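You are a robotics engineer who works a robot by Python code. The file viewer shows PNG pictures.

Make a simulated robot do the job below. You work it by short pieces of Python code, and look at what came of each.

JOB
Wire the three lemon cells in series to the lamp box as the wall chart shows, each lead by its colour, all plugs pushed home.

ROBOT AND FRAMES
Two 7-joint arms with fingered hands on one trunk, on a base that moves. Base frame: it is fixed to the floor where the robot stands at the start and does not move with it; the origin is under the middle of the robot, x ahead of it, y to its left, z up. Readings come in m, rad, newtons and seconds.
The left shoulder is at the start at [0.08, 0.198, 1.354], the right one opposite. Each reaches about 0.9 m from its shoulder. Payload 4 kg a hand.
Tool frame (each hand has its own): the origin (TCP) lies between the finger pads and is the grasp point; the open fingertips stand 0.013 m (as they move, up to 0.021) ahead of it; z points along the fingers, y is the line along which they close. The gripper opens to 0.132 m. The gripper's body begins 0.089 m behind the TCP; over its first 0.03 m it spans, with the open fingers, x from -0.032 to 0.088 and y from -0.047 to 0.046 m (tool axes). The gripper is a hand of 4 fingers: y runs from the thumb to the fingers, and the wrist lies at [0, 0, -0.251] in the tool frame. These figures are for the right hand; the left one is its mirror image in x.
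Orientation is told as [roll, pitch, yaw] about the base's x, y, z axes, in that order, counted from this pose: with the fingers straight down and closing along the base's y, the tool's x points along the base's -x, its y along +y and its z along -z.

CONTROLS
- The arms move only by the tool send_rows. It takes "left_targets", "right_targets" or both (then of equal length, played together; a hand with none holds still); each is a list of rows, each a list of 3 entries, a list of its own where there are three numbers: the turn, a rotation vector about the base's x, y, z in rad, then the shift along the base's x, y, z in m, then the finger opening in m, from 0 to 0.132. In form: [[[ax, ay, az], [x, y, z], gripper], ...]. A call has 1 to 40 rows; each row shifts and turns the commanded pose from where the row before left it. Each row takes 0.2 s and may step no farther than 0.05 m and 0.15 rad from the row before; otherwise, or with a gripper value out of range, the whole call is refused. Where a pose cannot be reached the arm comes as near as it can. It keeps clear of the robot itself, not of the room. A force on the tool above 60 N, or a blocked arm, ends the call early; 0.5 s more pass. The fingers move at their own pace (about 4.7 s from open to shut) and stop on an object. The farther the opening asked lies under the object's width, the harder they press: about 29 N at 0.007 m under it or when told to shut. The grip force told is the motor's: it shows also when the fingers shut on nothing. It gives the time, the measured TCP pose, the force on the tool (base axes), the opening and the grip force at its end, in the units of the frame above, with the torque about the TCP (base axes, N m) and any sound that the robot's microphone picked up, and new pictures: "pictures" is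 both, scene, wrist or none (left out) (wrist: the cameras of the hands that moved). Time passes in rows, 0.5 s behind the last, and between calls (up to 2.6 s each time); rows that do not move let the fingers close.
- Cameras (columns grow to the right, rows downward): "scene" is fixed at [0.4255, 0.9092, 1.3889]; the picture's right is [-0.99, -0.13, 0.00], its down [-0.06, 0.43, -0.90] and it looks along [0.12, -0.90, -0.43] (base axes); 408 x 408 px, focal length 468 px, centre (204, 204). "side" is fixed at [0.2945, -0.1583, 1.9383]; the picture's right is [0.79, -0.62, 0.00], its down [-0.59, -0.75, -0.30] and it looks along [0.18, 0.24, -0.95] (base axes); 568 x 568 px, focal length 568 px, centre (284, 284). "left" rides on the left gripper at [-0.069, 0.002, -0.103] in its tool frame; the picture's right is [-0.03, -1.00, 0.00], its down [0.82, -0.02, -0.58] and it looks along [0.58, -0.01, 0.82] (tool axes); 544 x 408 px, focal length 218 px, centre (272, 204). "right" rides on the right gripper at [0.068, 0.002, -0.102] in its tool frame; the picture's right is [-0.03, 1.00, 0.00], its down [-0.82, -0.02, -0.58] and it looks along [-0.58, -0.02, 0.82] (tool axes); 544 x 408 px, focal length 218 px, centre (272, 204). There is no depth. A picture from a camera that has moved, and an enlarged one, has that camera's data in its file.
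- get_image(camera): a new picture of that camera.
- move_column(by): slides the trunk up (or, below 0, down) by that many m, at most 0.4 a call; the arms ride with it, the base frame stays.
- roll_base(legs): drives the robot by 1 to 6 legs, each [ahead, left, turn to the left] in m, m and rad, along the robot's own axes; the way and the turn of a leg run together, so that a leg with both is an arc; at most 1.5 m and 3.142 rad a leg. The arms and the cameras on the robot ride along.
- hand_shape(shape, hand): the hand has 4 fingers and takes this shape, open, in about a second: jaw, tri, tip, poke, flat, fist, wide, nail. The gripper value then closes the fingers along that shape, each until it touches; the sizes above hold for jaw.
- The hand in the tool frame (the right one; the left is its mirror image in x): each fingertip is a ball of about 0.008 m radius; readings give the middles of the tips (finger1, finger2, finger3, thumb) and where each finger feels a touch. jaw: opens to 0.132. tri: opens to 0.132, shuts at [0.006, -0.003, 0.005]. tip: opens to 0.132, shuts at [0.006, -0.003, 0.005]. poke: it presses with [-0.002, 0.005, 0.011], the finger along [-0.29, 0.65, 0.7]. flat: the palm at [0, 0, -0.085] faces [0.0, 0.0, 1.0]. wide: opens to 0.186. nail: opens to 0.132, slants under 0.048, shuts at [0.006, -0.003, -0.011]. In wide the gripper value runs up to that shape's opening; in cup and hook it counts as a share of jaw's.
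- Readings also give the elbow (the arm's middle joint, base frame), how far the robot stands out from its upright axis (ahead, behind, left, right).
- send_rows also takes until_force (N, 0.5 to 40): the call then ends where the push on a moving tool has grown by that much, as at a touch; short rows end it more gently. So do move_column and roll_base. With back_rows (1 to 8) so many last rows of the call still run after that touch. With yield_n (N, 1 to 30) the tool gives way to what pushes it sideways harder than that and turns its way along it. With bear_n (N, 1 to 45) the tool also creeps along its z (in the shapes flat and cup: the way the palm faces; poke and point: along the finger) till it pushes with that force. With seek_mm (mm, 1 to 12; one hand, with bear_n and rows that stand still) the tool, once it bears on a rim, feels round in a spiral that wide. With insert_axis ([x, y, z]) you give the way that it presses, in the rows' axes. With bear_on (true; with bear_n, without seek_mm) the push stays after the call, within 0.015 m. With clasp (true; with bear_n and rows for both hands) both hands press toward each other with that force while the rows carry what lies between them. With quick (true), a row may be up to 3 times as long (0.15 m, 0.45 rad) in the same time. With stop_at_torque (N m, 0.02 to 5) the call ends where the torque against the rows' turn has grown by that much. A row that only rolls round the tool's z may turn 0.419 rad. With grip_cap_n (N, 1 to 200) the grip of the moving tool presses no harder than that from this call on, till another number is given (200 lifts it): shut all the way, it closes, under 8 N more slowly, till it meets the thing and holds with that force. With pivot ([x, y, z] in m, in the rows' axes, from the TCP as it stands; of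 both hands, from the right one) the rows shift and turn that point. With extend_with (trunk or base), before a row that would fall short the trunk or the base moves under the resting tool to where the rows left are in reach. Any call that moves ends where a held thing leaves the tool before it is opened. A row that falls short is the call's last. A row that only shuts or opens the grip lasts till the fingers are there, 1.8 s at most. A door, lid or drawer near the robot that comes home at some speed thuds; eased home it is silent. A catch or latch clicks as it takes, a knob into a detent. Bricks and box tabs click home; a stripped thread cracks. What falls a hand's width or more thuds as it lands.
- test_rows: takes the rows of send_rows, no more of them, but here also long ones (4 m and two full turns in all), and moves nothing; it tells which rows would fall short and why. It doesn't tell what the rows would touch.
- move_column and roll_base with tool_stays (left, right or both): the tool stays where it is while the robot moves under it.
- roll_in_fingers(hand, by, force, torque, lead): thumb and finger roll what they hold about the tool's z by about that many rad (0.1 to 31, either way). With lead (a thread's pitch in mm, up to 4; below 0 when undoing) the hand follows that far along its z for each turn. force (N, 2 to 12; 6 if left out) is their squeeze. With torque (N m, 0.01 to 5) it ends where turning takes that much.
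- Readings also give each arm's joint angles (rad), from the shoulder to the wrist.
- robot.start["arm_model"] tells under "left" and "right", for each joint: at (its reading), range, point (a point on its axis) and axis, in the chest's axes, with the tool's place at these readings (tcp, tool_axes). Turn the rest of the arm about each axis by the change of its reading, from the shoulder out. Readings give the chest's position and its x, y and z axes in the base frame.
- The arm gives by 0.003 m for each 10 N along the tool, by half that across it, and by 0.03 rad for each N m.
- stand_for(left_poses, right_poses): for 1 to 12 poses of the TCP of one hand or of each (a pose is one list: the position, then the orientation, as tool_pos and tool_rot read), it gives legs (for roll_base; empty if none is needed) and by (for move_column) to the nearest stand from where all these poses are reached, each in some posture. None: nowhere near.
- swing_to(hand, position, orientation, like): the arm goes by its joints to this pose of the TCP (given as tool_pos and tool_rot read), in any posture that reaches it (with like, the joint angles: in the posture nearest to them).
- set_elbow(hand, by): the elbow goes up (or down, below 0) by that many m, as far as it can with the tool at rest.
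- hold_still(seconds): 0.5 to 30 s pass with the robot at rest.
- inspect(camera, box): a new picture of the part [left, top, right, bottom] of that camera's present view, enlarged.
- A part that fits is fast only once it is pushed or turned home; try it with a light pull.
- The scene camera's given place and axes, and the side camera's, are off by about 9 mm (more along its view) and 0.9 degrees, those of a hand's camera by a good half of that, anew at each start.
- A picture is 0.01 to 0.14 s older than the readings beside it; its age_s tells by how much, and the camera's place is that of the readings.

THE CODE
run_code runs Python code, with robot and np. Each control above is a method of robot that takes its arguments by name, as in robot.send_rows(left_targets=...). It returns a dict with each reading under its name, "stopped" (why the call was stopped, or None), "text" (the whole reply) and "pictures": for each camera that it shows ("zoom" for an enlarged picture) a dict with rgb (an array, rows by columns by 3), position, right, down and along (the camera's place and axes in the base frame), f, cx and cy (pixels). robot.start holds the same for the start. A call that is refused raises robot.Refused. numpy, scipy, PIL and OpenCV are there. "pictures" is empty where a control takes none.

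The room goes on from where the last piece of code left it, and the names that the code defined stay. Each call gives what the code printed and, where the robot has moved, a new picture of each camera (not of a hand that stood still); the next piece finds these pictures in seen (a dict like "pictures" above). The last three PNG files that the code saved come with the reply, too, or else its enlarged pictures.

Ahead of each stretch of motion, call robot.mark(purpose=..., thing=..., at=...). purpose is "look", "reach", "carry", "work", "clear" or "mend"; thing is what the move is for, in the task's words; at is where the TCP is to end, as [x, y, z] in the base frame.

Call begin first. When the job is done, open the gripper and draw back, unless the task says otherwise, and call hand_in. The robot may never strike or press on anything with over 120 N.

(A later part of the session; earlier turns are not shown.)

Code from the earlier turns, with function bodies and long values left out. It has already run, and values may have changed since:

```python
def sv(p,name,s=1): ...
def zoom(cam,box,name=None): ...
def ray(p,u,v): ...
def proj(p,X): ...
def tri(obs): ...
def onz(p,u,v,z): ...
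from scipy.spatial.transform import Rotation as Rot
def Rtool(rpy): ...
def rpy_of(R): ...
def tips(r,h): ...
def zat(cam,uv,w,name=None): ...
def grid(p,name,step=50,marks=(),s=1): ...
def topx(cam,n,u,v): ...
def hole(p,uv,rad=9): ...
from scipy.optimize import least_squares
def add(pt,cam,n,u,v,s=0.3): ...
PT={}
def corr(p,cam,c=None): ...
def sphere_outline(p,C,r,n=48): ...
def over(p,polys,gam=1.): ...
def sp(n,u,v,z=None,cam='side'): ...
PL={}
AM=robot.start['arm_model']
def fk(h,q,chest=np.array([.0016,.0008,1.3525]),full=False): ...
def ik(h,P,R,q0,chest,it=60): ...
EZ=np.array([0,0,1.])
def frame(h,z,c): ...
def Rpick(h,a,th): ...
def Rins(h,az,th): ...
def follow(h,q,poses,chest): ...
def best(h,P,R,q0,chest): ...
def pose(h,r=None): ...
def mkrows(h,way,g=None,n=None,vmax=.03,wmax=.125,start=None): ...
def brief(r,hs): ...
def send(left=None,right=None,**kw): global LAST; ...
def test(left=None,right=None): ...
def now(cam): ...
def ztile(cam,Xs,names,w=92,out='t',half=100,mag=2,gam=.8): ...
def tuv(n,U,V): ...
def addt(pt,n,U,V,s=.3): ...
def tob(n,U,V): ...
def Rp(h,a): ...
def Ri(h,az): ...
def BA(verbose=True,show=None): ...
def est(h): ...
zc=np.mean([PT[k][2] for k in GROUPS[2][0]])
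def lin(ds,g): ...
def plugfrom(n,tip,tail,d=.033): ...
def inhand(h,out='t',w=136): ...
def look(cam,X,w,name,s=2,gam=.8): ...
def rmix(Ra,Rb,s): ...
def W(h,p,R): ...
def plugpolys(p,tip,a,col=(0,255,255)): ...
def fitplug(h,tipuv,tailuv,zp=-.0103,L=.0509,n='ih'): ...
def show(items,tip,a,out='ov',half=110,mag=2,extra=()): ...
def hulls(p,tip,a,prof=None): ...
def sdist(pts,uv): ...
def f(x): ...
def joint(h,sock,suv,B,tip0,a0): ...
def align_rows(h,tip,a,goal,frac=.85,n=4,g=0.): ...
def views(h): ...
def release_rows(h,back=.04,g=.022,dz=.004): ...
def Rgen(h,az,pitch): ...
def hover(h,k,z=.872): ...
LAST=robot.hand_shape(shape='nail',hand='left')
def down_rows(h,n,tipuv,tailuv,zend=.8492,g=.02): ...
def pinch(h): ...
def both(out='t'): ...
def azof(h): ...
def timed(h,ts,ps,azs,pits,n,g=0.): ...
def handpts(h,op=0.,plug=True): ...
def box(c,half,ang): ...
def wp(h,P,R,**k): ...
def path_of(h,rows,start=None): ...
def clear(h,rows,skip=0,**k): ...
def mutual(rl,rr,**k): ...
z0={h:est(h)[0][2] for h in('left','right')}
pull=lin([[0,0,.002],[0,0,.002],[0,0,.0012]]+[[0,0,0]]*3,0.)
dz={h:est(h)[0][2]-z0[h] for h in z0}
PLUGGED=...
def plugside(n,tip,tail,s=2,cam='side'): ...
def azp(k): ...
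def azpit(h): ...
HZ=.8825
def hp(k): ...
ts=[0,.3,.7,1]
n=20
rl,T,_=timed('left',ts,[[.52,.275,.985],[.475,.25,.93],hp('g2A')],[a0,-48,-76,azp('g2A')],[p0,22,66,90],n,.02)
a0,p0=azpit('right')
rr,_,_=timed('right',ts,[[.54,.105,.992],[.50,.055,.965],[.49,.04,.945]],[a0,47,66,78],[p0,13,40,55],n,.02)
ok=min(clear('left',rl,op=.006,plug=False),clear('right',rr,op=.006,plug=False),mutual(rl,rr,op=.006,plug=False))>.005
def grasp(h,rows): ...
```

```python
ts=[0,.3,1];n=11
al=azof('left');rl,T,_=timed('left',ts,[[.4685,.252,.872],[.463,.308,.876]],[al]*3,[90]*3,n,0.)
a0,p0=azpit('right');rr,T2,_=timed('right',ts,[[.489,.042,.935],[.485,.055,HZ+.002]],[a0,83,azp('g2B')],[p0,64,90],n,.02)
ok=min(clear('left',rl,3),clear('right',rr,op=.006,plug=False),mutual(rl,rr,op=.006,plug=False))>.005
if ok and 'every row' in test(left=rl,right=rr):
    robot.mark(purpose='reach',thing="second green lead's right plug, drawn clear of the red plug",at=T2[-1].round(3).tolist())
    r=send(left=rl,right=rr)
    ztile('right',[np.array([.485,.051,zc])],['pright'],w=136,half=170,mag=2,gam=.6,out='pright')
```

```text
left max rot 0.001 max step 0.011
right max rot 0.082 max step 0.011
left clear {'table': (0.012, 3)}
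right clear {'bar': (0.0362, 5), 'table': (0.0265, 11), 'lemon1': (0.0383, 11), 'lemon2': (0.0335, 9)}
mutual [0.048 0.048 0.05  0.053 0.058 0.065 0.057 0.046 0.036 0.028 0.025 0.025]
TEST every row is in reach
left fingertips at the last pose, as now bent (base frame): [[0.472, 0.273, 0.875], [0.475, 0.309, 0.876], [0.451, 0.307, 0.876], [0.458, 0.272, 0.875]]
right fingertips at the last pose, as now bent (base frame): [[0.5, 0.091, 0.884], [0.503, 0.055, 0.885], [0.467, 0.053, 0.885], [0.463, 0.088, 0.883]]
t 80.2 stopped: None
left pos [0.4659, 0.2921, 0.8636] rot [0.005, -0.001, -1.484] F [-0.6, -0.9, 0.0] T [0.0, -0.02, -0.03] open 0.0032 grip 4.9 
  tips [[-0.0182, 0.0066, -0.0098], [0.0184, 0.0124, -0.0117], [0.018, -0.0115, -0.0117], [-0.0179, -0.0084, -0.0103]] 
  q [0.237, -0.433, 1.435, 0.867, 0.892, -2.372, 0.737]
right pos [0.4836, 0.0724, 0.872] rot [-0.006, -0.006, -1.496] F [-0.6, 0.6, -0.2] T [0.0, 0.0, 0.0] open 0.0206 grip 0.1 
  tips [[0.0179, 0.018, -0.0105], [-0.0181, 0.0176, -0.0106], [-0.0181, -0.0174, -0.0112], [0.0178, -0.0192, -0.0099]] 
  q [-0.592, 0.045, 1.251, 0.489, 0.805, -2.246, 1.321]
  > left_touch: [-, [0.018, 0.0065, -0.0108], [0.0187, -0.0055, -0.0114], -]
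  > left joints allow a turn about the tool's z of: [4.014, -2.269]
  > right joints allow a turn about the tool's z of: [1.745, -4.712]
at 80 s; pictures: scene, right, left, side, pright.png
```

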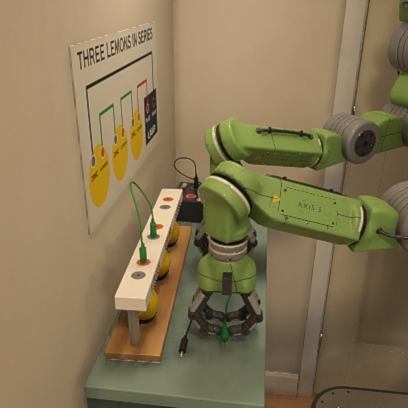

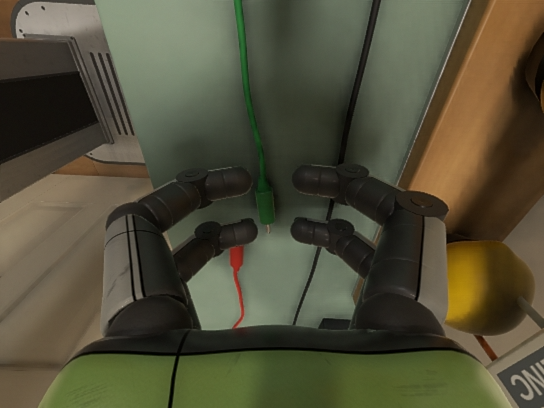

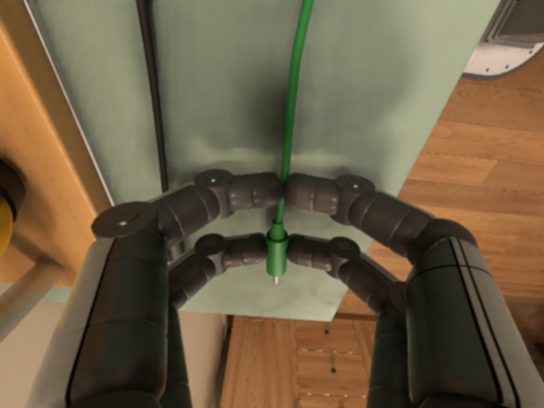

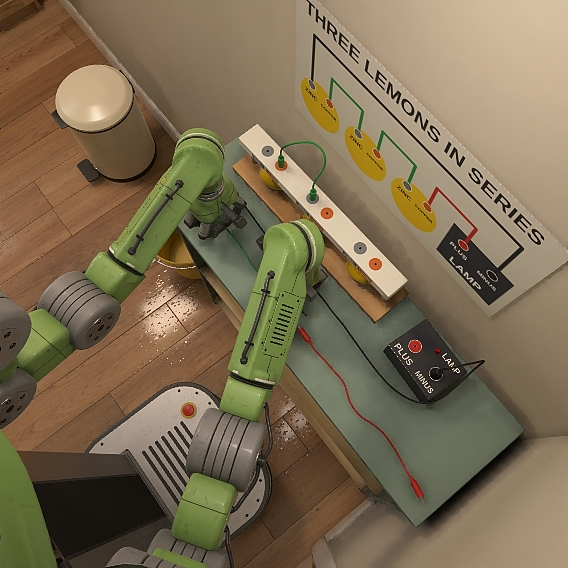

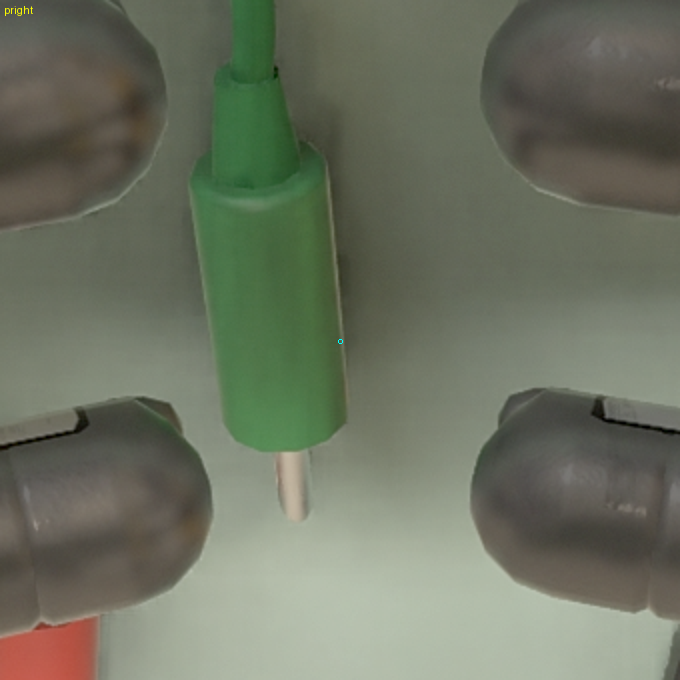

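```python
rows=down_rows('right','pright',(297,519),(246,74),zend=.8485)
if 'every row' in test(right=rows): grasp('right',rows)
both()
```

```text
len 0.0508 pinch [0.4778 0.061  0.8573] ang -82.9
right d [-0.0069  0.005  -0.0237] rv [ 0.0066 -0.0054  0.0496]
TEST every row is in reach
right fingertips at the last pose, as now bent (base frame): [[0.492, 0.097, 0.861], [0.497, 0.061, 0.861], [0.461, 0.057, 0.861], [0.455, 0.092, 0.86]]
t 81.8 stopped: None
right pos [0.4761, 0.0772, 0.85] rot [0.0, 0.002, -1.443] F [0.3, 0.6, -1.0] T [-0.03, 0.02, -0.04] open 0.0206 grip 0.2 
  tips [[0.0179, 0.018, -0.0105], [-0.0181, 0.0176, -0.0106], [-0.0181, -0.0174, -0.0112], [0.0178, -0.0192, -0.0099]] 
  q [-0.606, 0.017, 1.206, 0.529, 0.766, -2.18, 1.244]
  > left_touch: [-, [0.0181, 0.0054, -0.011], [0.0187, -0.006, -0.0115], -]
  > right joints allow a turn about the tool's z of: [1.92, -4.538]
t 82.4 stopped: None
right pos [0.4762, 0.0769, 0.8475] rot [0.001, 0.0, -1.443] F [-0.8, -0.5, -0.1] T [0.04, 0.01, 0.0] open 0.0206 grip 0.0 
  tips [[0.0179, 0.018, -0.0105], [-0.0181, 0.0176, -0.0106], [-0.0181, -0.0174, -0.0112], [0.0178, -0.0192, -0.0099]] 
  q [-0.607, 0.017, 1.199, 0.529, 0.759, -2.171, 1.241]
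  > left_mean force: [-0.48, 0.01, 0.12]
  > left_touch: [-, [0.0181, 0.0061, -0.0111], [0.019, -0.0058, -0.0107], -]
  > right_mean force: [-0.06, 0.08, -0.39]
  > right joints allow a turn about the tool's z of: [1.92, -4.538]
t 84.2 stopped: None
right pos [0.4767, 0.077, 0.8474] rot [0.001, 0.004, -1.443] F [-0.5, 0.9, 2.4] T [0.02, 0.0, -0.03] open 0.002 grip 5.2 
  tips [[0.0186, 0.0056, -0.0096], [-0.018, 0.0121, -0.0112], [-0.0186, -0.0124, -0.0111], [0.0185, -0.0084, -0.0098]] 
  q [-0.606, 0.019, 1.197, 0.531, 0.759, -2.168, 1.237]
  > left_mean force: [0.1, 0.31, 0.17]
  > left_touch: [-, [0.0186, 0.0065, -0.012], [0.0194, -0.0056, -0.0108], -]
  > right_mean force: [0.2, -0.09, 2.71]
  > right_touch: [[0.0181, 0.0049, -0.0035], [-0.0189, 0.0057, -0.0104], [-0.0181, -0.0057, -0.0096], [0.0193, -0.0058, -0.0036]]
  > right joints allow a turn about the tool's z of: [1.92, -4.538]
at 84 s; pictures: scene, right, side, t.png
```

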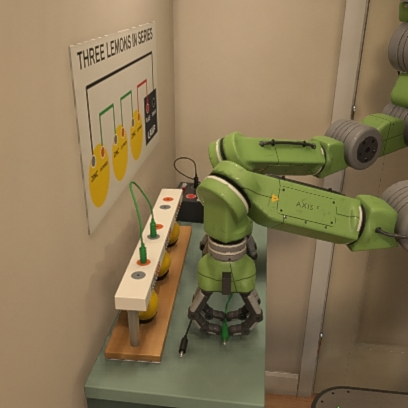

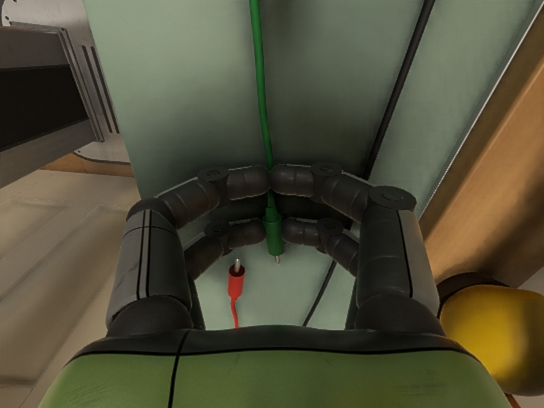

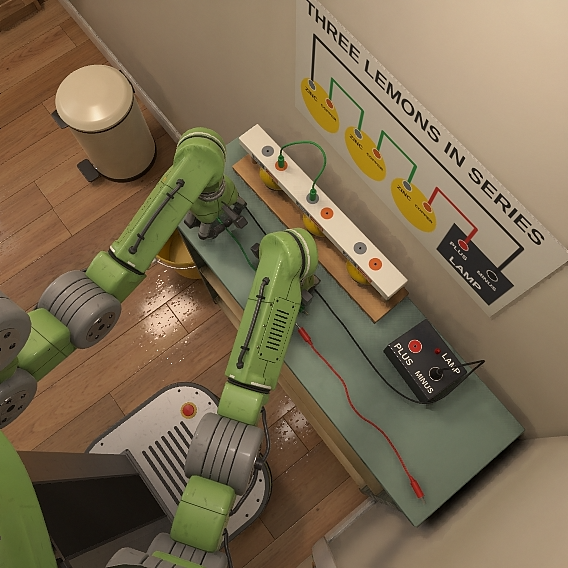

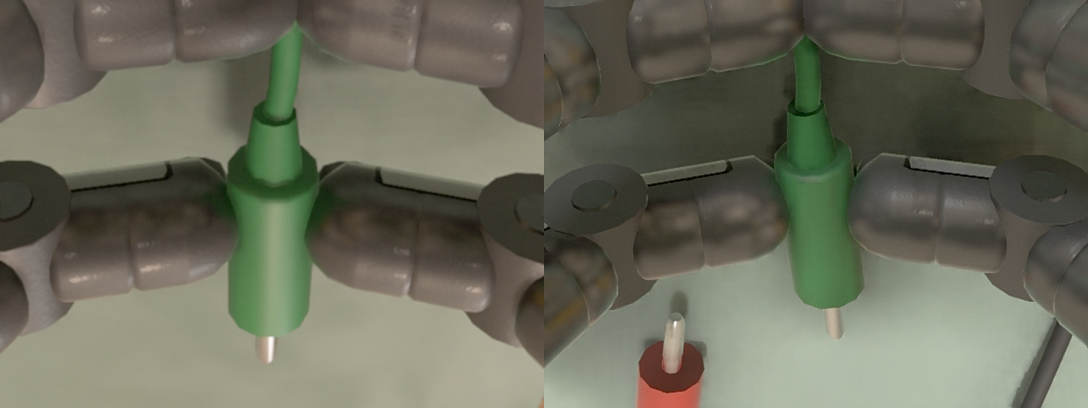

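```python
ts=[0,.13,.45,.75,1];n=24
al,ar=azof('left'),azof('right')
rl,T,_=timed('left',ts,[[.464,.30,.893],[.485,.245,.96],[.53,.19,1.005],[.56,.155,1.016]],[al,al,-68,-40,-12],[90,86,50,18,-1],n)
rr,T2,_=timed('right',ts,[[.479,.062,.888],[.505,.055,.965],[.568,.045,1.018],PT['Z3']+EZ*.046],[ar,ar,78,53,32],[90,86,50,18,-1],n)
ok=min(clear('left',rl,3),clear('right',rr,3),mutual(rl,rr))>.008
if ok and 'every row' in test(left=rl,right=rr):
    robot.mark(purpose='carry',thing="second green lead's right plug to lemon 3's ZINC",at=T2[-1].round(3).tolist())
    r=send(left=rl,right=rr);views('right')
```

```text
left max rot 0.121 max step 0.016
right max rot 0.124 max step 0.017
left clear {'bar': (0.03, 24), 'table': (0.0289, 3), 'Z2': (0.0352, 24)}
right clear {'bar': (0.0132, 24), 'table': (0.0207, 3)}
mutual [0.024 0.023 0.022 0.023 0.026 0.032 0.045 0.061 0.081 0.103 0.11  0.105 0.101 0.096 0.092 0.089 0.084 0.079 0.074 0.068 0.061 0.052 0.042 0.036 0.033]
TEST left hand would fall short: row 21 (row 21: the arm would meet the robot's body; short by 0.008 m and 0.105 rad; another posture of the arm reaches the last pose; with extend_with the robot looks for a place from which the rows are in reach)
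left fingertips at the last pose, as now bent (base frame): [[0.56, 0.161, 1.052], [0.561, 0.167, 1.016], [0.556, 0.143, 1.016], [0.558, 0.147, 1.052]]
right fingertips at the last pose, as now bent (base frame): [[0.619, 0.041, 1.051], [0.622, 0.036, 1.015], [0.609, 0.056, 1.015], [0.612, 0.053, 1.051]]
at 84 s; pictures: scene, side
```

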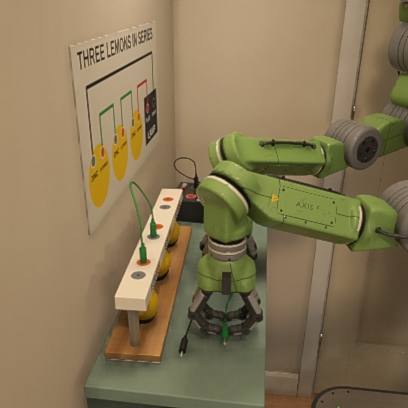

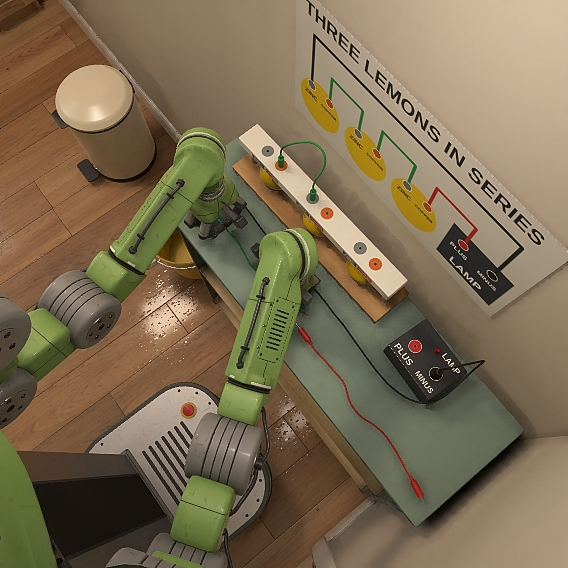

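```python
def seg(h,A,B,g=0.): return [Rot.from_matrix(B[1]@A[1].T).as_rotvec().tolist(),(B[0]-A[0]).tolist(),g]
for pw,azw in[([.572,.15,1.018],-22),([.57,.16,1.018],-32)]:
    rl,T,RL_=timed('left',ts,[[.464,.30,.893],[.487,.245,.96],[.54,.19,1.007],pw],[al,al,-72,-50,azw],[90,86,50,18,-1],n)
    clear('left',rl,3);mutual(rl,rr)
    A=(T[-1],RL_[-1]);B1=W('left',[.595,.135,1.018],Rgen('left',5,-1));B2=W('left',PT['C2']+EZ*.046,Rgen('left',26,-1));B3=W('left',PT['C2']+EZ*.016,Rgen('left',26,-3))
    C0=W('right',PT['Z3']+EZ*.046,Rgen('right',32,-1));C1=W('right',[.52,-.06,1.0],Rgen('right',45,15));C2=W('right',[.46,-.25,.95],Rgen('right',75,65))
    z=[[0,0,0],[0,0,0],0.]
    t=test(left=rl+[z,z,seg('left',A,B1),seg('left',B1,B2),seg('left',B2,B3)],right=rr+[seg('right',C0,C1),seg('right',C1,C2),z,z,z])
```

```text
left max rot 0.115 max step 0.016
left clear {'bar': (0.0219, 24), 'table': (0.0289, 3), 'C1': (0.0365, 18), 'Z2': (0.0165, 24)}
mutual [0.024 0.023 0.022 0.023 0.026 0.032 0.044 0.061 0.081 0.103 0.112 0.107 0.103 0.099 0.095 0.091 0.087 0.081 0.075 0.069 0.061 0.052 0.041 0.034 0.03 ]
TEST every row is in reach
left fingertips at the last pose, as now bent (base frame): [[0.608, 0.14, 1.021], [0.606, 0.146, 0.985], [0.617, 0.124, 0.985], [0.614, 0.128, 1.021]]
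right fingertips at the last pose, as now bent (base frame): [[0.474, -0.22, 0.964], [0.472, -0.253, 0.95], [0.448, -0.247, 0.95], [0.461, -0.216, 0.964]]
left max rot 0.115 max step 0.016
left clear {'bar': (0.023, 24), 'table': (0.0289, 3), 'C1': (0.0361, 19), 'Z2': (0.016, 24)}
mutual [0.024 0.023 0.022 0.023 0.026 0.032 0.044 0.061 0.081 0.103 0.112 0.107 0.102 0.098 0.094 0.09  0.085 0.081 0.076 0.071 0.066 0.059 0.052 0.047 0.044]
TEST left hand would fall short: row 27, 29 (row 27: the arm would meet the robot's body; short by 0.025 m and 0.506 rad; the last pose is in reach with the trunk moved by -0.2 m; with extend_with the robot looks for a place from which the rows are in reach)
left fingertips at the last pose, as now bent (base frame): [[0.608, 0.14, 1.021], [0.606, 0.146, 0.985], [0.617, 0.124, 0.985], [0.614, 0.128, 1.021]]
right fingertips at the last pose, as now bent (base frame): [[0.474, -0.22, 0.964], [0.472, -0.253, 0.95], [0.448, -0.247, 0.95], [0.461, -0.216, 0.964]]
at 84 s; pictures: scene, side
```

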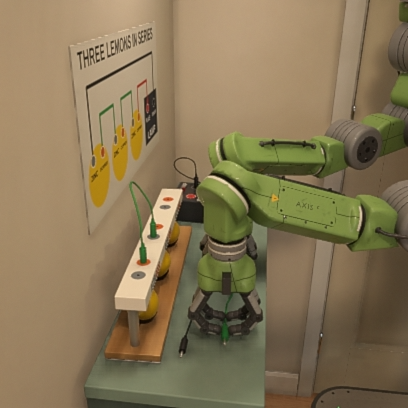

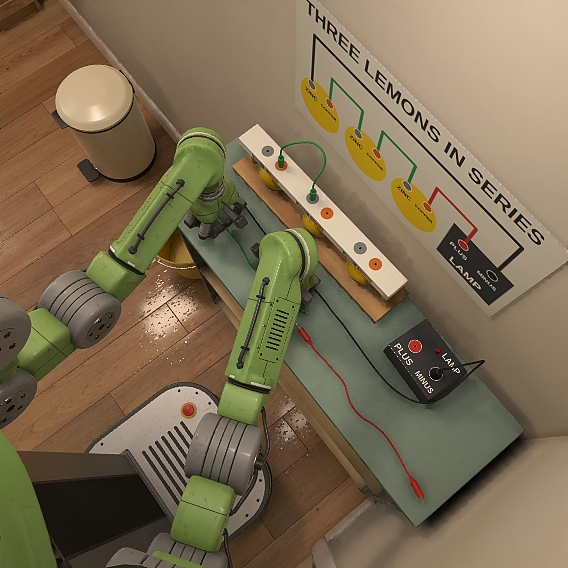

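```python
rl,T,RL_=timed('left',ts,[[.464,.30,.893],[.487,.245,.96],[.54,.19,1.007],[.574,.148,1.018]],[al,al,-72,-50,-22],[90,86,50,18,-1],n)
if 'every row' in test(left=rl,right=rr):
    robot.mark(purpose='carry',thing="second green lead's right plug to lemon 3's ZINC",at=T2[-1].round(3).tolist())
    r=send(left=rl,right=rr);views('right')
```

```text
left max rot 0.115 max step 0.016
TEST every row is in reach
left fingertips at the last pose, as now bent (base frame): [[0.576, 0.154, 1.054], [0.577, 0.16, 1.018], [0.569, 0.137, 1.018], [0.57, 0.141, 1.054]]
right fingertips at the last pose, as now bent (base frame): [[0.619, 0.041, 1.051], [0.622, 0.036, 1.015], [0.609, 0.056, 1.015], [0.612, 0.053, 1.051]]
t 89.7 stopped: stopped in row 21 (right hand): the arm was blocked (hand on something outside); the commanded pose is now the measured one
left pos [0.5606, 0.1679, 1.0271] rot [0.004, -1.346, -0.763] F [-0.2, 1.0, -0.4] T [0.01, 0.02, -0.01] open 0.0031 grip 4.7 
  tips [[-0.0182, 0.0066, -0.0098], [0.0184, 0.0124, -0.0117], [0.018, -0.0115, -0.0117], [-0.0179, -0.0084, -0.0103]] 
  q [0.431, -0.771, 1.548, 0.995, 1.691, -1.489, 0.723]
right pos [0.592, 0.0554, 1.032] rot [-0.008, 1.341, -2.318] F [-1.1, -0.1, -0.9] T [-0.01, 0.0, 0.0] open 0.0014 grip 4.7 
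  tips [[0.0186, 0.0056, -0.0096], [-0.018, 0.0121, -0.0112], [-0.0186, -0.0124, -0.0111], [0.0185, -0.0084, -0.0098]] 
  q [-0.204, -0.564, 1.304, 1.136, 1.152, -0.951, 0.949]
  > left_touch: [-, [0.0186, 0.0064, -0.011], [0.0178, -0.0063, -0.0112], -]
  > right_touch: [-, [-0.0189, 0.0053, -0.0106], [-0.0175, -0.0069, -0.0105], -]
  > left joints allow a turn about the tool's z of: [4.014, 0.0]
  > right joints allow a turn about the tool's z of: [2.269, -4.189]
  > the left upper arm leant on something, up to 71 N
  > hardest press of base, trunk or arm so far: 68 N
  > stops so far: 1
  > stopped in row 21 (right hand): the arm was blocked (hand on something outside); the commanded pose is now the measured one
at 91 s; hardest press of base, trunk or arm so far: 68 N; pictures: scene, right, left, side, t.png, h1.png, h2.png
```

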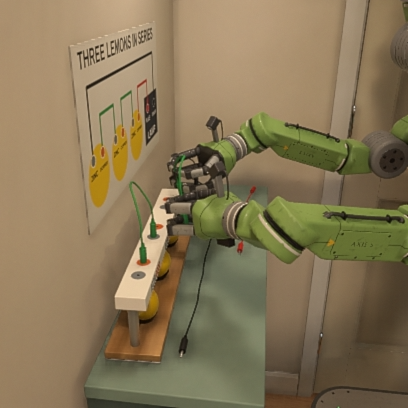

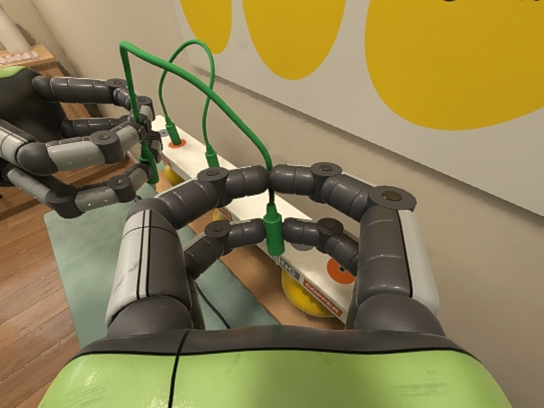

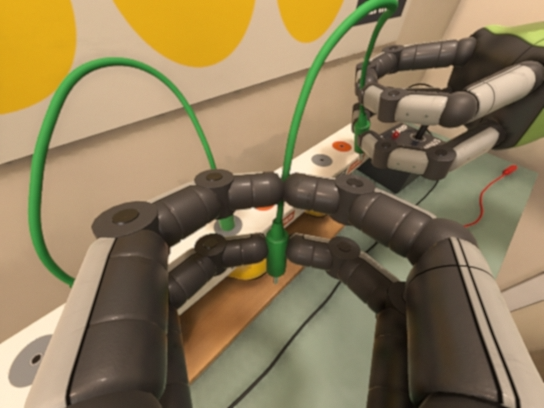

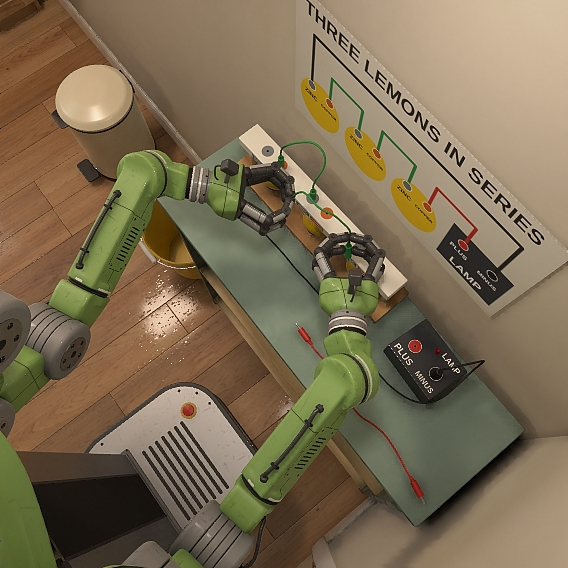

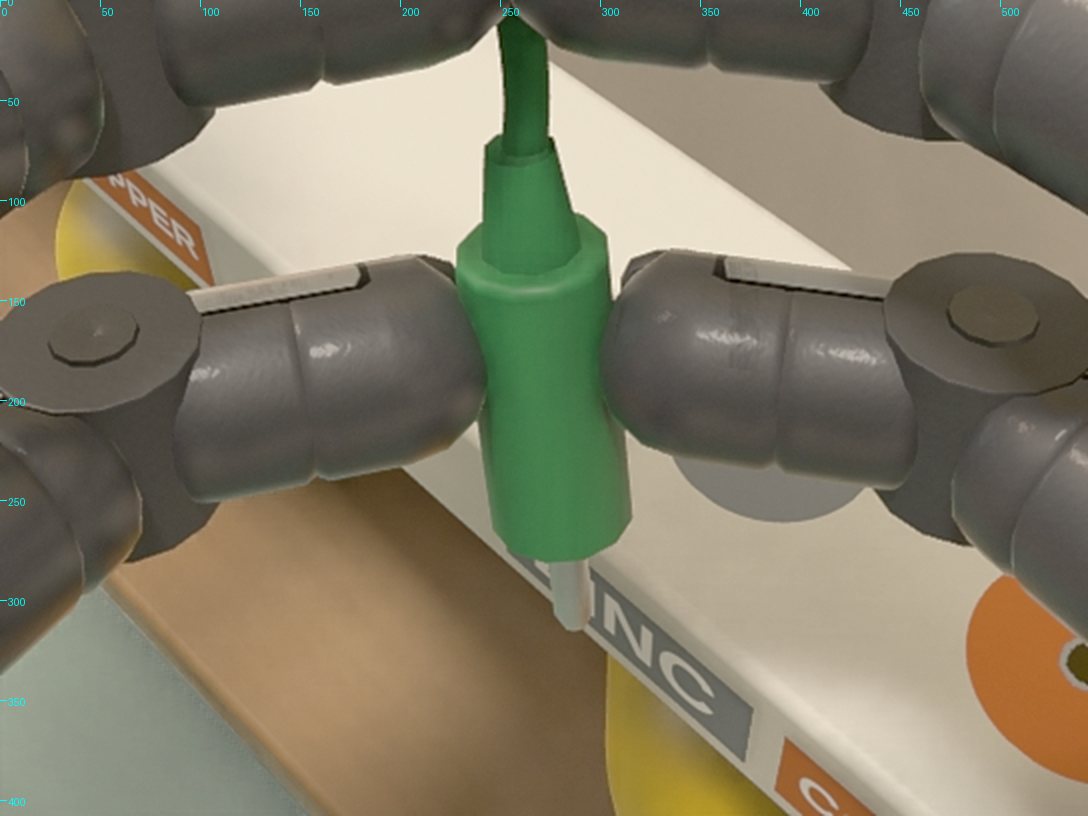

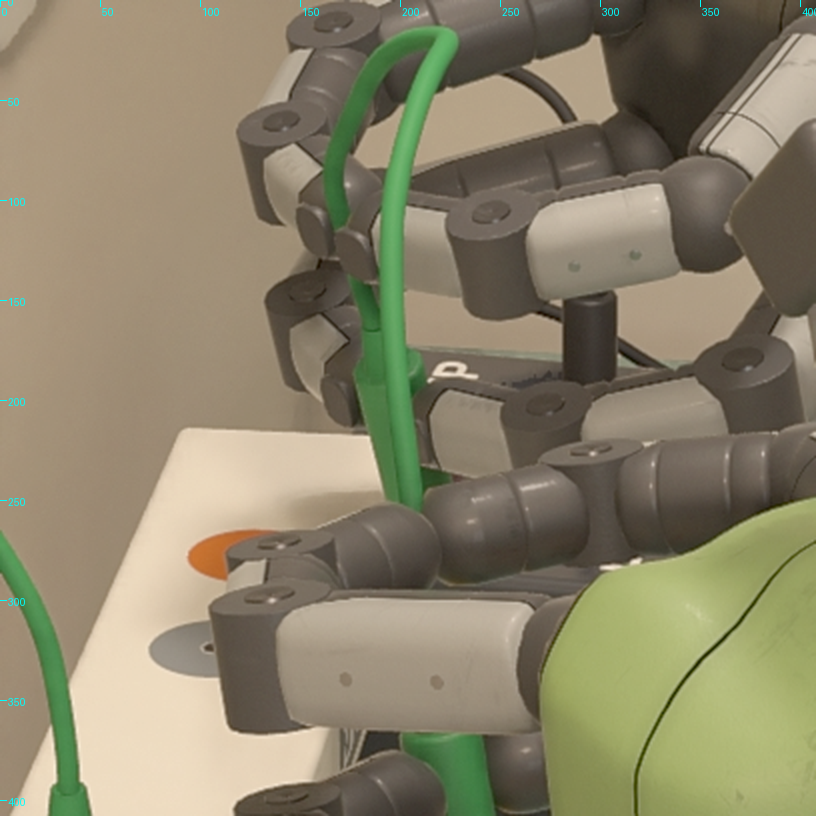

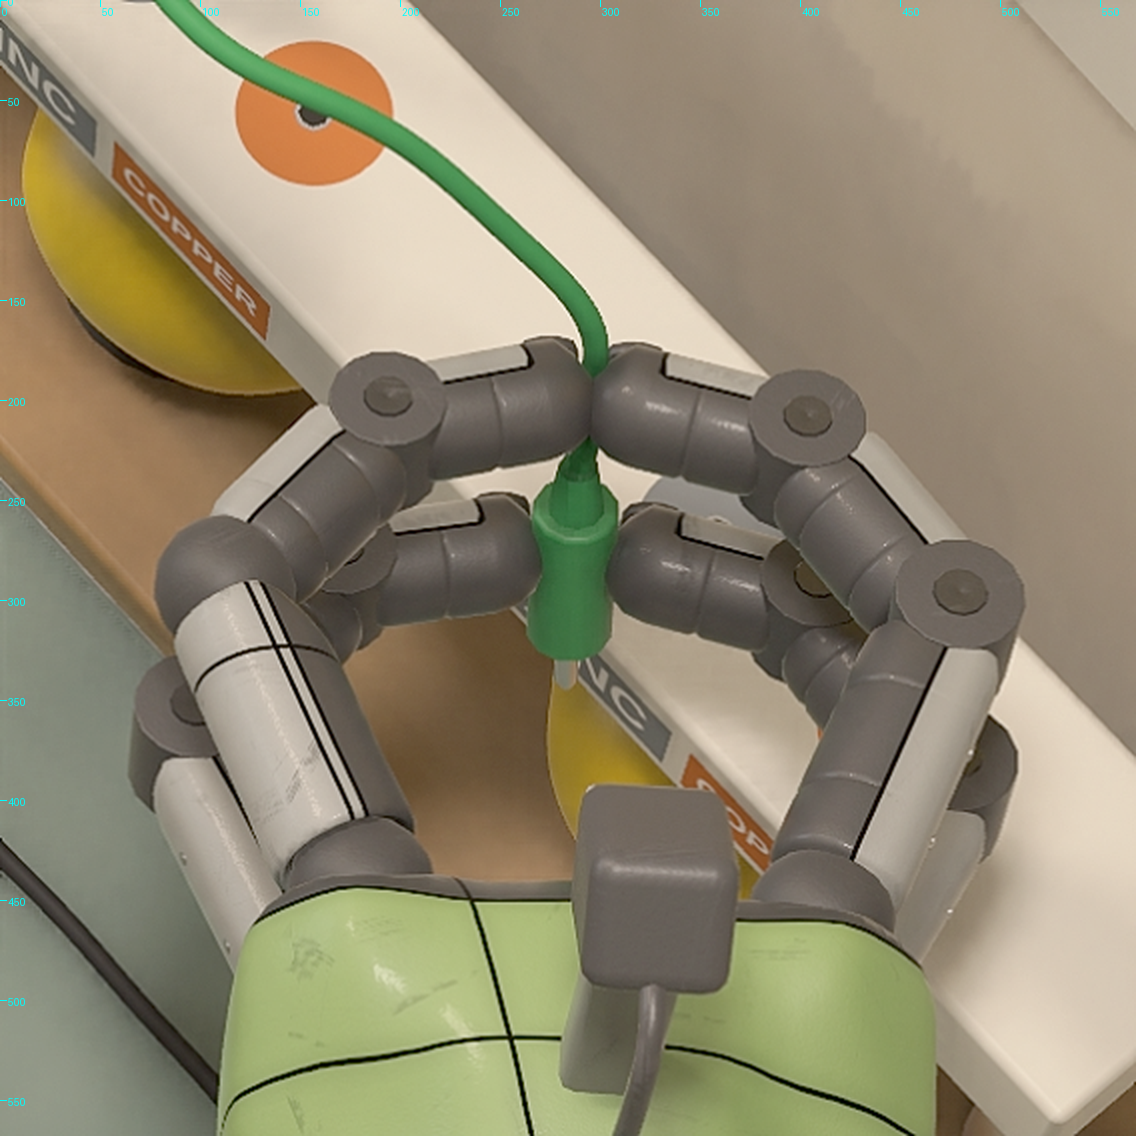

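```python
print(LAST['text'])
ch=np.array(LAST['chest position'])
def family(h,P,R,dz,sol):
    """all postures, by q3"""
    out=[];chest=ch+[0,0,dz];rg=np.array(AM[h]['range'])
    for q3 in(0,.4,.8,1.2,1.55):
        bst=None
        for q5,q7 in[(1.5,.5),(0,1.8),(-1,2.8),(2.6,-.8),(0,0),(-1.5,2.8)]:
            def f(x):
                p,r=fk(h,np.insert(x,2,q3),chest);return np.r_[P-p,.3*Rot.from_matrix(R@r.T).as_rotvec()]
            s=least_squares(f,[0,-.2,1.3,q5,sol*1.,q7],bounds=([-2,-1.2,0,-3.3,min(0,sol*3),-3.6],[2,2.2,2.6,3.3,max(0,sol*3),3.6]),max_nfev=40)
            if s.cost<1e-7: bst=np.insert(s.x,2,q3);break
        if bst is not None: print('    ',bst.round(2),'j3',(fk(h,bst,chest,True)[2][2]-chest).round(3),'elbow z %.3f'%fk(h,bst,chest,True)[2][3][2])
print('now j3',fk('left',LAST['left_joint angles'],np.zeros(3),True)[2][2],fk('right',LAST['right_joint angles'],np.zeros(3),True)[2][2])
for dz in(0,.09):
    for nm,pp,az,sol in[('wait',[.574,.148,1.018],-25,-1),('mid',[.59,.135,1.018],0,-1),('C2 B',PT['C2']+EZ*.018,23,-1),('C2 A',PT['C2']+EZ*.018,23,1)]:
        print(dz,nm);family('left',*W('left',pp,Rgen('left',az,-2)),dz,sol)
```

```text
time_s: 89.7
left_tool_pos: [0.5606, 0.1679, 1.0271]
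left_tool_rot: [0.004, -1.346, -0.763]
left_force: [-0.2, 1.0, -0.4]
left_torque: [0.01, 0.02, -0.01]
left_opening: 0.0031
left_gripper_force: 4.7
left_shape: nail
left_fingertips: [[-0.0182, 0.0066, -0.0098], [0.0184, 0.0124, -0.0117], [0.018, -0.0115, -0.0117], [-0.0179, -0.0084, -0.0103]]
left_touch: [-, [0.0186, 0.0064, -0.011], [0.0178, -0.0063, -0.0112], -]
left_joint angles: [0.431, -0.771, 1.548, 0.995, 1.691, -1.489, 0.723]
left_elbow: [0.1068, 0.2077, 1.0585]
right_tool_pos: [0.592, 0.0554, 1.032]
right_tool_rot: [-0.008, 1.341, -2.318]
right_force: [-1.1, -0.1, -0.9]
right_torque: [-0.01, 0.0, 0.0]
right_opening: 0.0014
right_gripper_force: 4.7
right_shape: nail
right_fingertips: [[0.0186, 0.0056, -0.0096], [-0.018, 0.0121, -0.0112], [-0.0186, -0.0124, -0.0111], [0.0185, -0.0084, -0.0098]]
right_touch: [-, [-0.0189, 0.0053, -0.0106], [-0.0175, -0.0069, -0.0105], -]
right_joint angles: [-0.204, -0.564, 1.304, 1.136, 1.152, -0.951, 0.949]
right_elbow: [0.1291, -0.1869, 1.032]
left joints allow a turn about the tool's z of: [4.014, 0.0]
right joints allow a turn about the tool's z of: [2.269, -4.189]
the left upper arm leant on something, up to 71 N
trunk travel left (down, up): [-0.684, 0.156]
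robot x, y, heading: [0.0005, -0.0, 0.0]
stands out: [0.617, 0.275, 0.395, 0.279]
chest position: [0.0019, -0.0, 1.2745]
chest axes: [[1.0, 0.0, -0.0013], [0.0, 1.0, -0.0003], [0.0013, 0.0003, 1.0]]
hardest press of base, trunk or arm so far: 68 N
stops so far: 1
stopped in row 21 (right hand): the arm was blocked (hand on something outside); the commanded pose is now the measured one
now j3 [-0.0278  0.1477 -0.1202] [-0.0092 -0.2166 -0.142 ]
0 wait
     [ 0.19 -0.15  0.    2.13  1.32 -0.83  0.83] j3 [ 0.054  0.192 -0.166] elbow z 0.937
     [ 0.19 -0.36  0.4   1.9   1.37 -0.81  0.76] j3 [ 0.02   0.185 -0.157] elbow z 0.951
     [ 0.19 -0.59  0.8   1.64  1.46 -0.77  0.61] j3 [-0.013  0.179 -0.139] elbow z 0.979
     [ 0.19 -0.82  1.2   1.34  1.62 -0.74  0.4 ] j3 [-0.042  0.173 -0.114] elbow z 1.018
     [ 0.19 -1.01  1.55  1.04  1.8  -0.73  0.16] j3 [-0.061  0.169 -0.089] elbow z 1.060
0 mid
     [-0.23 -0.16  0.    2.15 -0.43 -0.51  2.21] j3 [ 0.052  0.203 -0.165] elbow z 0.938
     [-0.23 -0.38  0.4   1.92 -0.5  -0.46  2.26] j3 [ 0.018  0.211 -0.156] elbow z 0.952
     [-0.23 -0.61  0.8   1.65 -0.67 -0.38  2.4 ] j3 [-0.015  0.218 -0.138] elbow z 0.979
     [-0.23 -0.84  1.2   1.36 -1.04 -0.29  2.74] j3 [-0.043  0.225 -0.112] elbow z 1.018
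     [-0.23 -1.04  1.55  1.06 -1.62 -0.26  3.32] j3 [-0.062  0.229 -0.085] elbow z 1.061
0 C2 B
     [-0.46  0.03  0.    1.85 -1.08 -1.04  3.05] j3 [ 0.082  0.195 -0.167] elbow z 0.940
     [-0.46 -0.18  0.4   1.61 -1.12 -1.03  3.11] j3 [ 0.052  0.21  -0.165] elbow z 0.954
     [-0.46 -0.38  0.8   1.32 -1.2  -1.02  3.22] j3 [ 0.023  0.224 -0.156] elbow z 0.980
     [-0.46 -0.56  1.2   0.97 -1.31 -1.01  3.38] j3 [-0.001  0.236 -0.142] elbow z 1.019
     [-0.46 -0.68  1.55  0.6  -1.43 -1.02  3.58] j3 [-0.016  0.244 -0.13 ] elbow z 1.064
0 C2 A
     [-0.46  0.03  0.    1.85  1.5   1.04 -0.65] j3 [ 0.082  0.195 -0.167] elbow z 0.940
     [-0.46 -0.18  0.4   1.61  1.47  1.03 -0.59] j3 [ 0.052  0.21  -0.165] elbow z 0.954
     [-0.46 -0.38  0.8   1.32  1.4   1.02 -0.47] j3 [ 0.023  0.224 -0.156] elbow z 0.980
     [-0.46 -0.56  1.2   0.98  1.3   1.01 -0.3 ] j3 [-0.001  0.237 -0.142] elbow z 1.019
     [-0.46 -0.68  1.55  0.6   1.17  1.02 -0.11] j3 [-0.016  0.244 -0.13 ] elbow z 1.064
0.09 wait
     [ 0.19 -0.19  0.    1.87  1.66 -0.73  0.34] j3 [ 0.048  0.191 -0.165] elbow z 1.028
     [ 0.19 -0.39  0.4   1.63  1.72 -0.73  0.26] j3 [ 0.015  0.184 -0.155] elbow z 1.042
     [ 0.19 -0.6   0.8   1.35  1.84 -0.73  0.11] j3 [-0.014  0.179 -0.139] elbow z 1.069
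     [ 0.19 -0.78  1.2   1.01  2.02 -0.76 -0.09] j3 [-0.038  0.174 -0.119] elbow z 1.107
     [ 0.19 -0.91  1.55  0.64  2.2  -0.81 -0.29] j3 [-0.051  0.171 -0.103] elbow z 1.149
0.09 mid
     [-0.23 -0.2   0.    1.89 -1.17 -0.28  2.87] j3 [ 0.046  0.204 -0.164] elbow z 1.029
     [-0.23 -0.41  0.4   1.65 -1.36 -0.26  3.05] j3 [ 0.014  0.212 -0.154] elbow z 1.042
     [-0.23 -0.61  0.8   1.36 -1.73 -0.27  3.44] j3 [-0.015  0.218 -0.137] elbow z 1.069
0.09 C2 B
     [-0.46  0.01  0.    1.57 -1.34 -1.01  3.43] j3 [ 0.081  0.196 -0.168] elbow z 1.030
     [-0.46 -0.18  0.4   1.31 -1.37 -1.01  3.49] j3 [ 0.052  0.21  -0.165] elbow z 1.044
0.09 C2 A
     [-0.46  0.01  0.    1.57  1.27  1.01 -0.26] j3 [ 0.081  0.196 -0.168] elbow z 1.030
     [-0.46 -0.18  0.4   1.31  1.23  1.01 -0.2 ] j3 [ 0.052  0.21  -0.165] elbow z 1.044
     [-0.46 -0.35  0.8   0.99  1.15  1.03 -0.08] j3 [ 0.027  0.222 -0.157] elbow z 1.072
     [-0.46 -0.47  1.2   0.57  1.02  1.06  0.09] j3 [ 0.01   0.231 -0.149] elbow z 1.114
     [-0.46 -0.46  1.55  0.    0.85  1.14  0.3 ] j3 [ 0.012  0.23  -0.15 ] elbow z 1.169
at 91 s; hardest press of base, trunk or arm so far: 68 N; pictures: none, as the robot has not moved
```

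```python
robot.mark(purpose='mend',thing="room for the left upper arm while holding the second green lead",at=pose('left')[0].round(3).tolist())
r=robot.move_column(by=.10,tool_stays='both');LAST=r;brief(r,['left','right'])
def j3():
    for h in('left','right'): print(h,'j3',fk(h,LAST[h+'_joint angles'],np.zeros(3),True)[2][2],'elbow',LAST[h+'_elbow'])
    print('chest',LAST['chest position'],LAST['trunk travel left (down, up)'])
j3()
```

```text
t 94.2 stopped: None
left pos [0.5616, 0.1679, 1.026] rot [0.004, -1.344, -0.765] F [0.6, -0.5, -0.6] T [-0.02, -0.01, 0.0] open 0.0031 grip 5.1 
  tips [[-0.0182, 0.0066, -0.0098], [0.0184, 0.0124, -0.0117], [0.018, -0.0115, -0.0117], [-0.0179, -0.0084, -0.0103]] 
  q [0.431, -0.759, 1.506, 0.89, 1.717, -1.44, 0.571]
right pos [0.5907, 0.0549, 1.0312] rot [-0.004, 1.343, -2.315] F [-0.3, -0.5, -0.4] T [0.01, -0.01, -0.01] open 0.0011 grip 5.4 
  tips [[0.0186, 0.0056, -0.0096], [-0.018, 0.0121, -0.0112], [-0.0186, -0.0124, -0.0111], [0.0185, -0.0084, -0.0098]] 
  q [-0.204, -0.564, 1.253, 1.056, 1.236, -0.862, 0.77]
  > left_touch: [-, [0.0186, 0.0064, -0.011], [0.0191, -0.0061, -0.0108], -]
  > right_touch: [-, [-0.0195, 0.0061, -0.0101], [-0.0185, -0.0066, -0.0096], -]
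  > right hand out of reach, approached as far as the arm can: row 1
  > the left upper arm leant on something, up to 56 N
  > hardest press of base, trunk or arm so far: 68 N
  > stops so far: 1
left j3 [-0.0265  0.1483 -0.1216] elbow [0.1035, 0.2115, 1.0993]
right j3 [-0.0092 -0.2166 -0.142 ] elbow [0.1262, -0.1871, 1.0709]
chest [0.0028, -0.0001, 1.32] [-0.729, 0.111]
at 94 s; hardest press of base, trunk or arm so far: 68 N; pictures: scene, side
```

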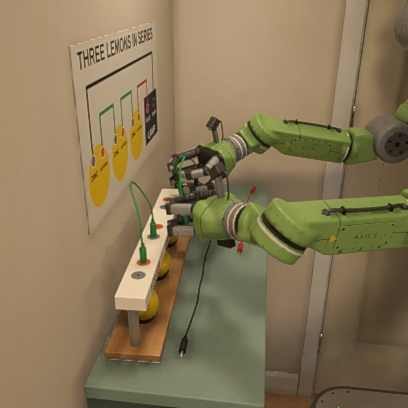

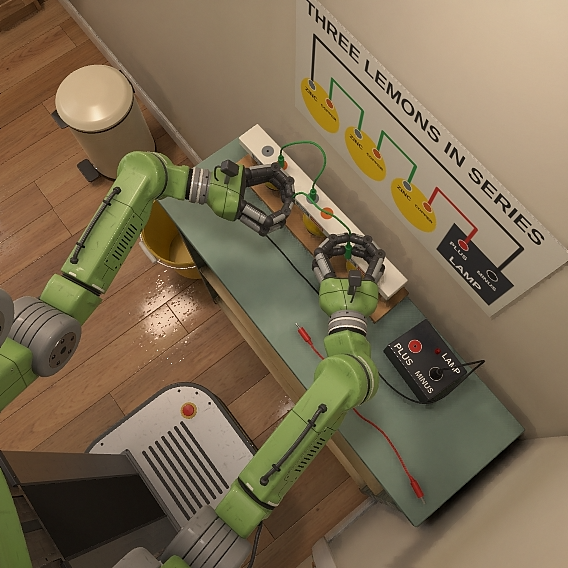

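```python
r=robot.set_elbow(hand='left',by=-.07);LAST=r;brief(r,['left','right']);j3()
```

```text
t 95.3 stopped: None
left pos [0.5616, 0.1679, 1.026] rot [0.004, -1.344, -0.765] F [-1.3, -0.5, 0.6] T [-0.01, 0.01, -0.01] open 0.0031 grip 4.4 
  tips [[-0.0182, 0.0066, -0.0098], [0.0184, 0.0124, -0.0117], [0.018, -0.0115, -0.0117], [-0.0179, -0.0084, -0.0103]] 
  q [0.431, -0.757, 1.504, 0.902, 1.716, -1.443, 0.581]
right pos [0.5907, 0.0549, 1.0312] rot [-0.004, 1.343, -2.315] F [-0.5, -0.9, 0.0] T [0.02, 0.01, -0.01] open 0.0013 grip 4.4 
  tips [[0.0186, 0.0056, -0.0096], [-0.018, 0.0121, -0.0112], [-0.0186, -0.0124, -0.0111], [0.0185, -0.0084, -0.0098]] 
  q [-0.204, -0.565, 1.26, 1.058, 1.23, -0.866, 0.778]
  > left_touch: [-, [0.0171, 0.0065, -0.0111], [0.0189, -0.0061, -0.0113], -]
  > right_touch: [-, [-0.0185, 0.006, -0.0109], [-0.0179, -0.0062, -0.0097], -]
  > hardest press of base, trunk or arm so far: 68 N
  > stops so far: 1
left j3 [-0.0262  0.1484 -0.1218] elbow [0.1044, 0.2104, 1.0974]
right j3 [-0.0094 -0.2166 -0.1419] elbow [0.1247, -0.1892, 1.0672]
chest [0.0006, 0.0008, 1.3186] [-0.729, 0.111]
at 95 s; hardest press of base, trunk or arm so far: 68 N; pictures: scene, side
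```

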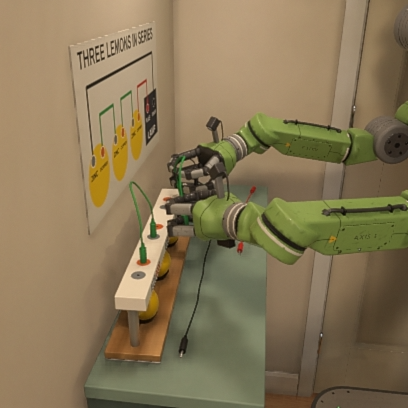

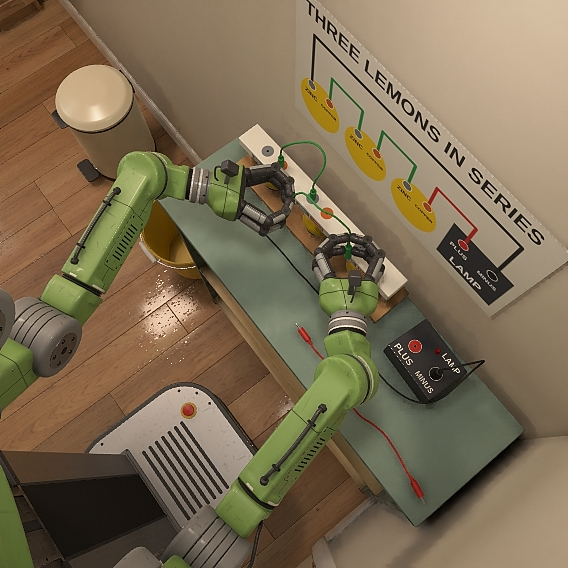

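```python
def simq(h,rows,q3=None):
    q=np.array(LAST[h+'_joint angles']);chest=np.array(LAST['chest position']);P,R=fk(h,q,chest);out=[];q3=q[2] if q3 is None else q3
    for P,R in path_of(h,rows,(P,R)):
        x0=np.delete(q,2)
        def f(x):
            p,r=fk(h,np.insert(x,2,q3),chest);return np.r_[P-p,.3*Rot.from_matrix(R@r.T).as_rotvec(),1e-3*(x-x0)]
        q=np.insert(least_squares(f,x0).x,2,q3);out.append(np.r_[q,fk(h,q,np.zeros(3),True)[2][2][:2]])
    print(np.round(out,3))
print(pinch('left'),azpit('left'),pinch('right'),azpit('right'))
n=6;a0,p0=azpit('left');rl,T,_=timed('left',[0,1],[[.574,.148,1.018]],[a0,-40],[p0,12],n)
a0,p0=azpit('right');rr,T2,_=timed('right',[0,1],[PT['Z3']+EZ*.046],[a0,35],[p0,-3],n)
clear('left',rl);clear('right',rr);mutual(rl,rr);simq('left',rl);simq('right',rr);t=test(left=rl,right=rr)
```

```text
[0.5505 0.1772 1.0108] (np.float64(-43.596065056526925), np.float64(12.994366558974406)) [0.5808 0.0458 1.0157] (np.float64(47.59553110550646), np.float64(13.051661855601141))
left max rot 0.016 max step 0.009
right max rot 0.089 max step 0.009
left clear {'bar': (0.0246, 6), 'C1': (0.0377, 1), 'Z2': (0.0036, 6)}
right clear {'bar': (0.0132, 4), 'wall': (0.0391, 6)}
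mutual [0.065 0.063 0.059 0.051 0.043 0.037 0.034]
[[ 0.431 -0.757  1.504  0.902  1.716 -1.443  0.581 -0.026  0.148]
 [ 0.421 -0.759  1.504  0.905  1.707 -1.424  0.579 -0.027  0.149]
 [ 0.4   -0.762  1.504  0.91   1.69  -1.387  0.576 -0.028  0.151]
 [ 0.369 -0.765  1.504  0.916  1.664 -1.331  0.571 -0.03   0.155]
 [ 0.338 -0.767  1.504  0.92   1.638 -1.275  0.568 -0.031  0.158]
 [ 0.317 -0.767  1.504  0.922  1.62  -1.238  0.566 -0.032  0.16 ]
 [ 0.306 -0.767  1.504  0.923  1.611 -1.22   0.565 -0.033  0.161]]
[[-0.204 -0.565  1.26   1.058  1.23  -0.866  0.778 -0.009 -0.217]
 [-0.21  -0.57   1.26   1.046  1.244 -0.818  0.738 -0.01  -0.217]
 [-0.222 -0.576  1.26   1.018  1.285 -0.721  0.648 -0.011 -0.219]
 [-0.245 -0.578  1.26   0.966  1.392 -0.582  0.47  -0.01  -0.221]
 [-0.27  -0.569  1.26   0.901  1.593 -0.459  0.208 -0.008 -0.222]
 [-0.288 -0.556  1.26   0.849  1.81  -0.397 -0.04  -0.006 -0.224]
 [-0.297 -0.547  1.26   0.82   1.948 -0.376 -0.189 -0.005 -0.224]]
TEST every row is in reach
left fingertips at the last pose, as now bent (base frame): [[0.583, 0.149, 1.053], [0.581, 0.16, 1.018], [0.565, 0.141, 1.018], [0.574, 0.139, 1.053]]
right fingertips at the last pose, as now bent (base frame): [[0.619, 0.039, 1.052], [0.623, 0.035, 1.016], [0.609, 0.054, 1.016], [0.611, 0.051, 1.052]]
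at 95 s; hardest press of base, trunk or arm so far: 68 N; pictures: scene, side
```

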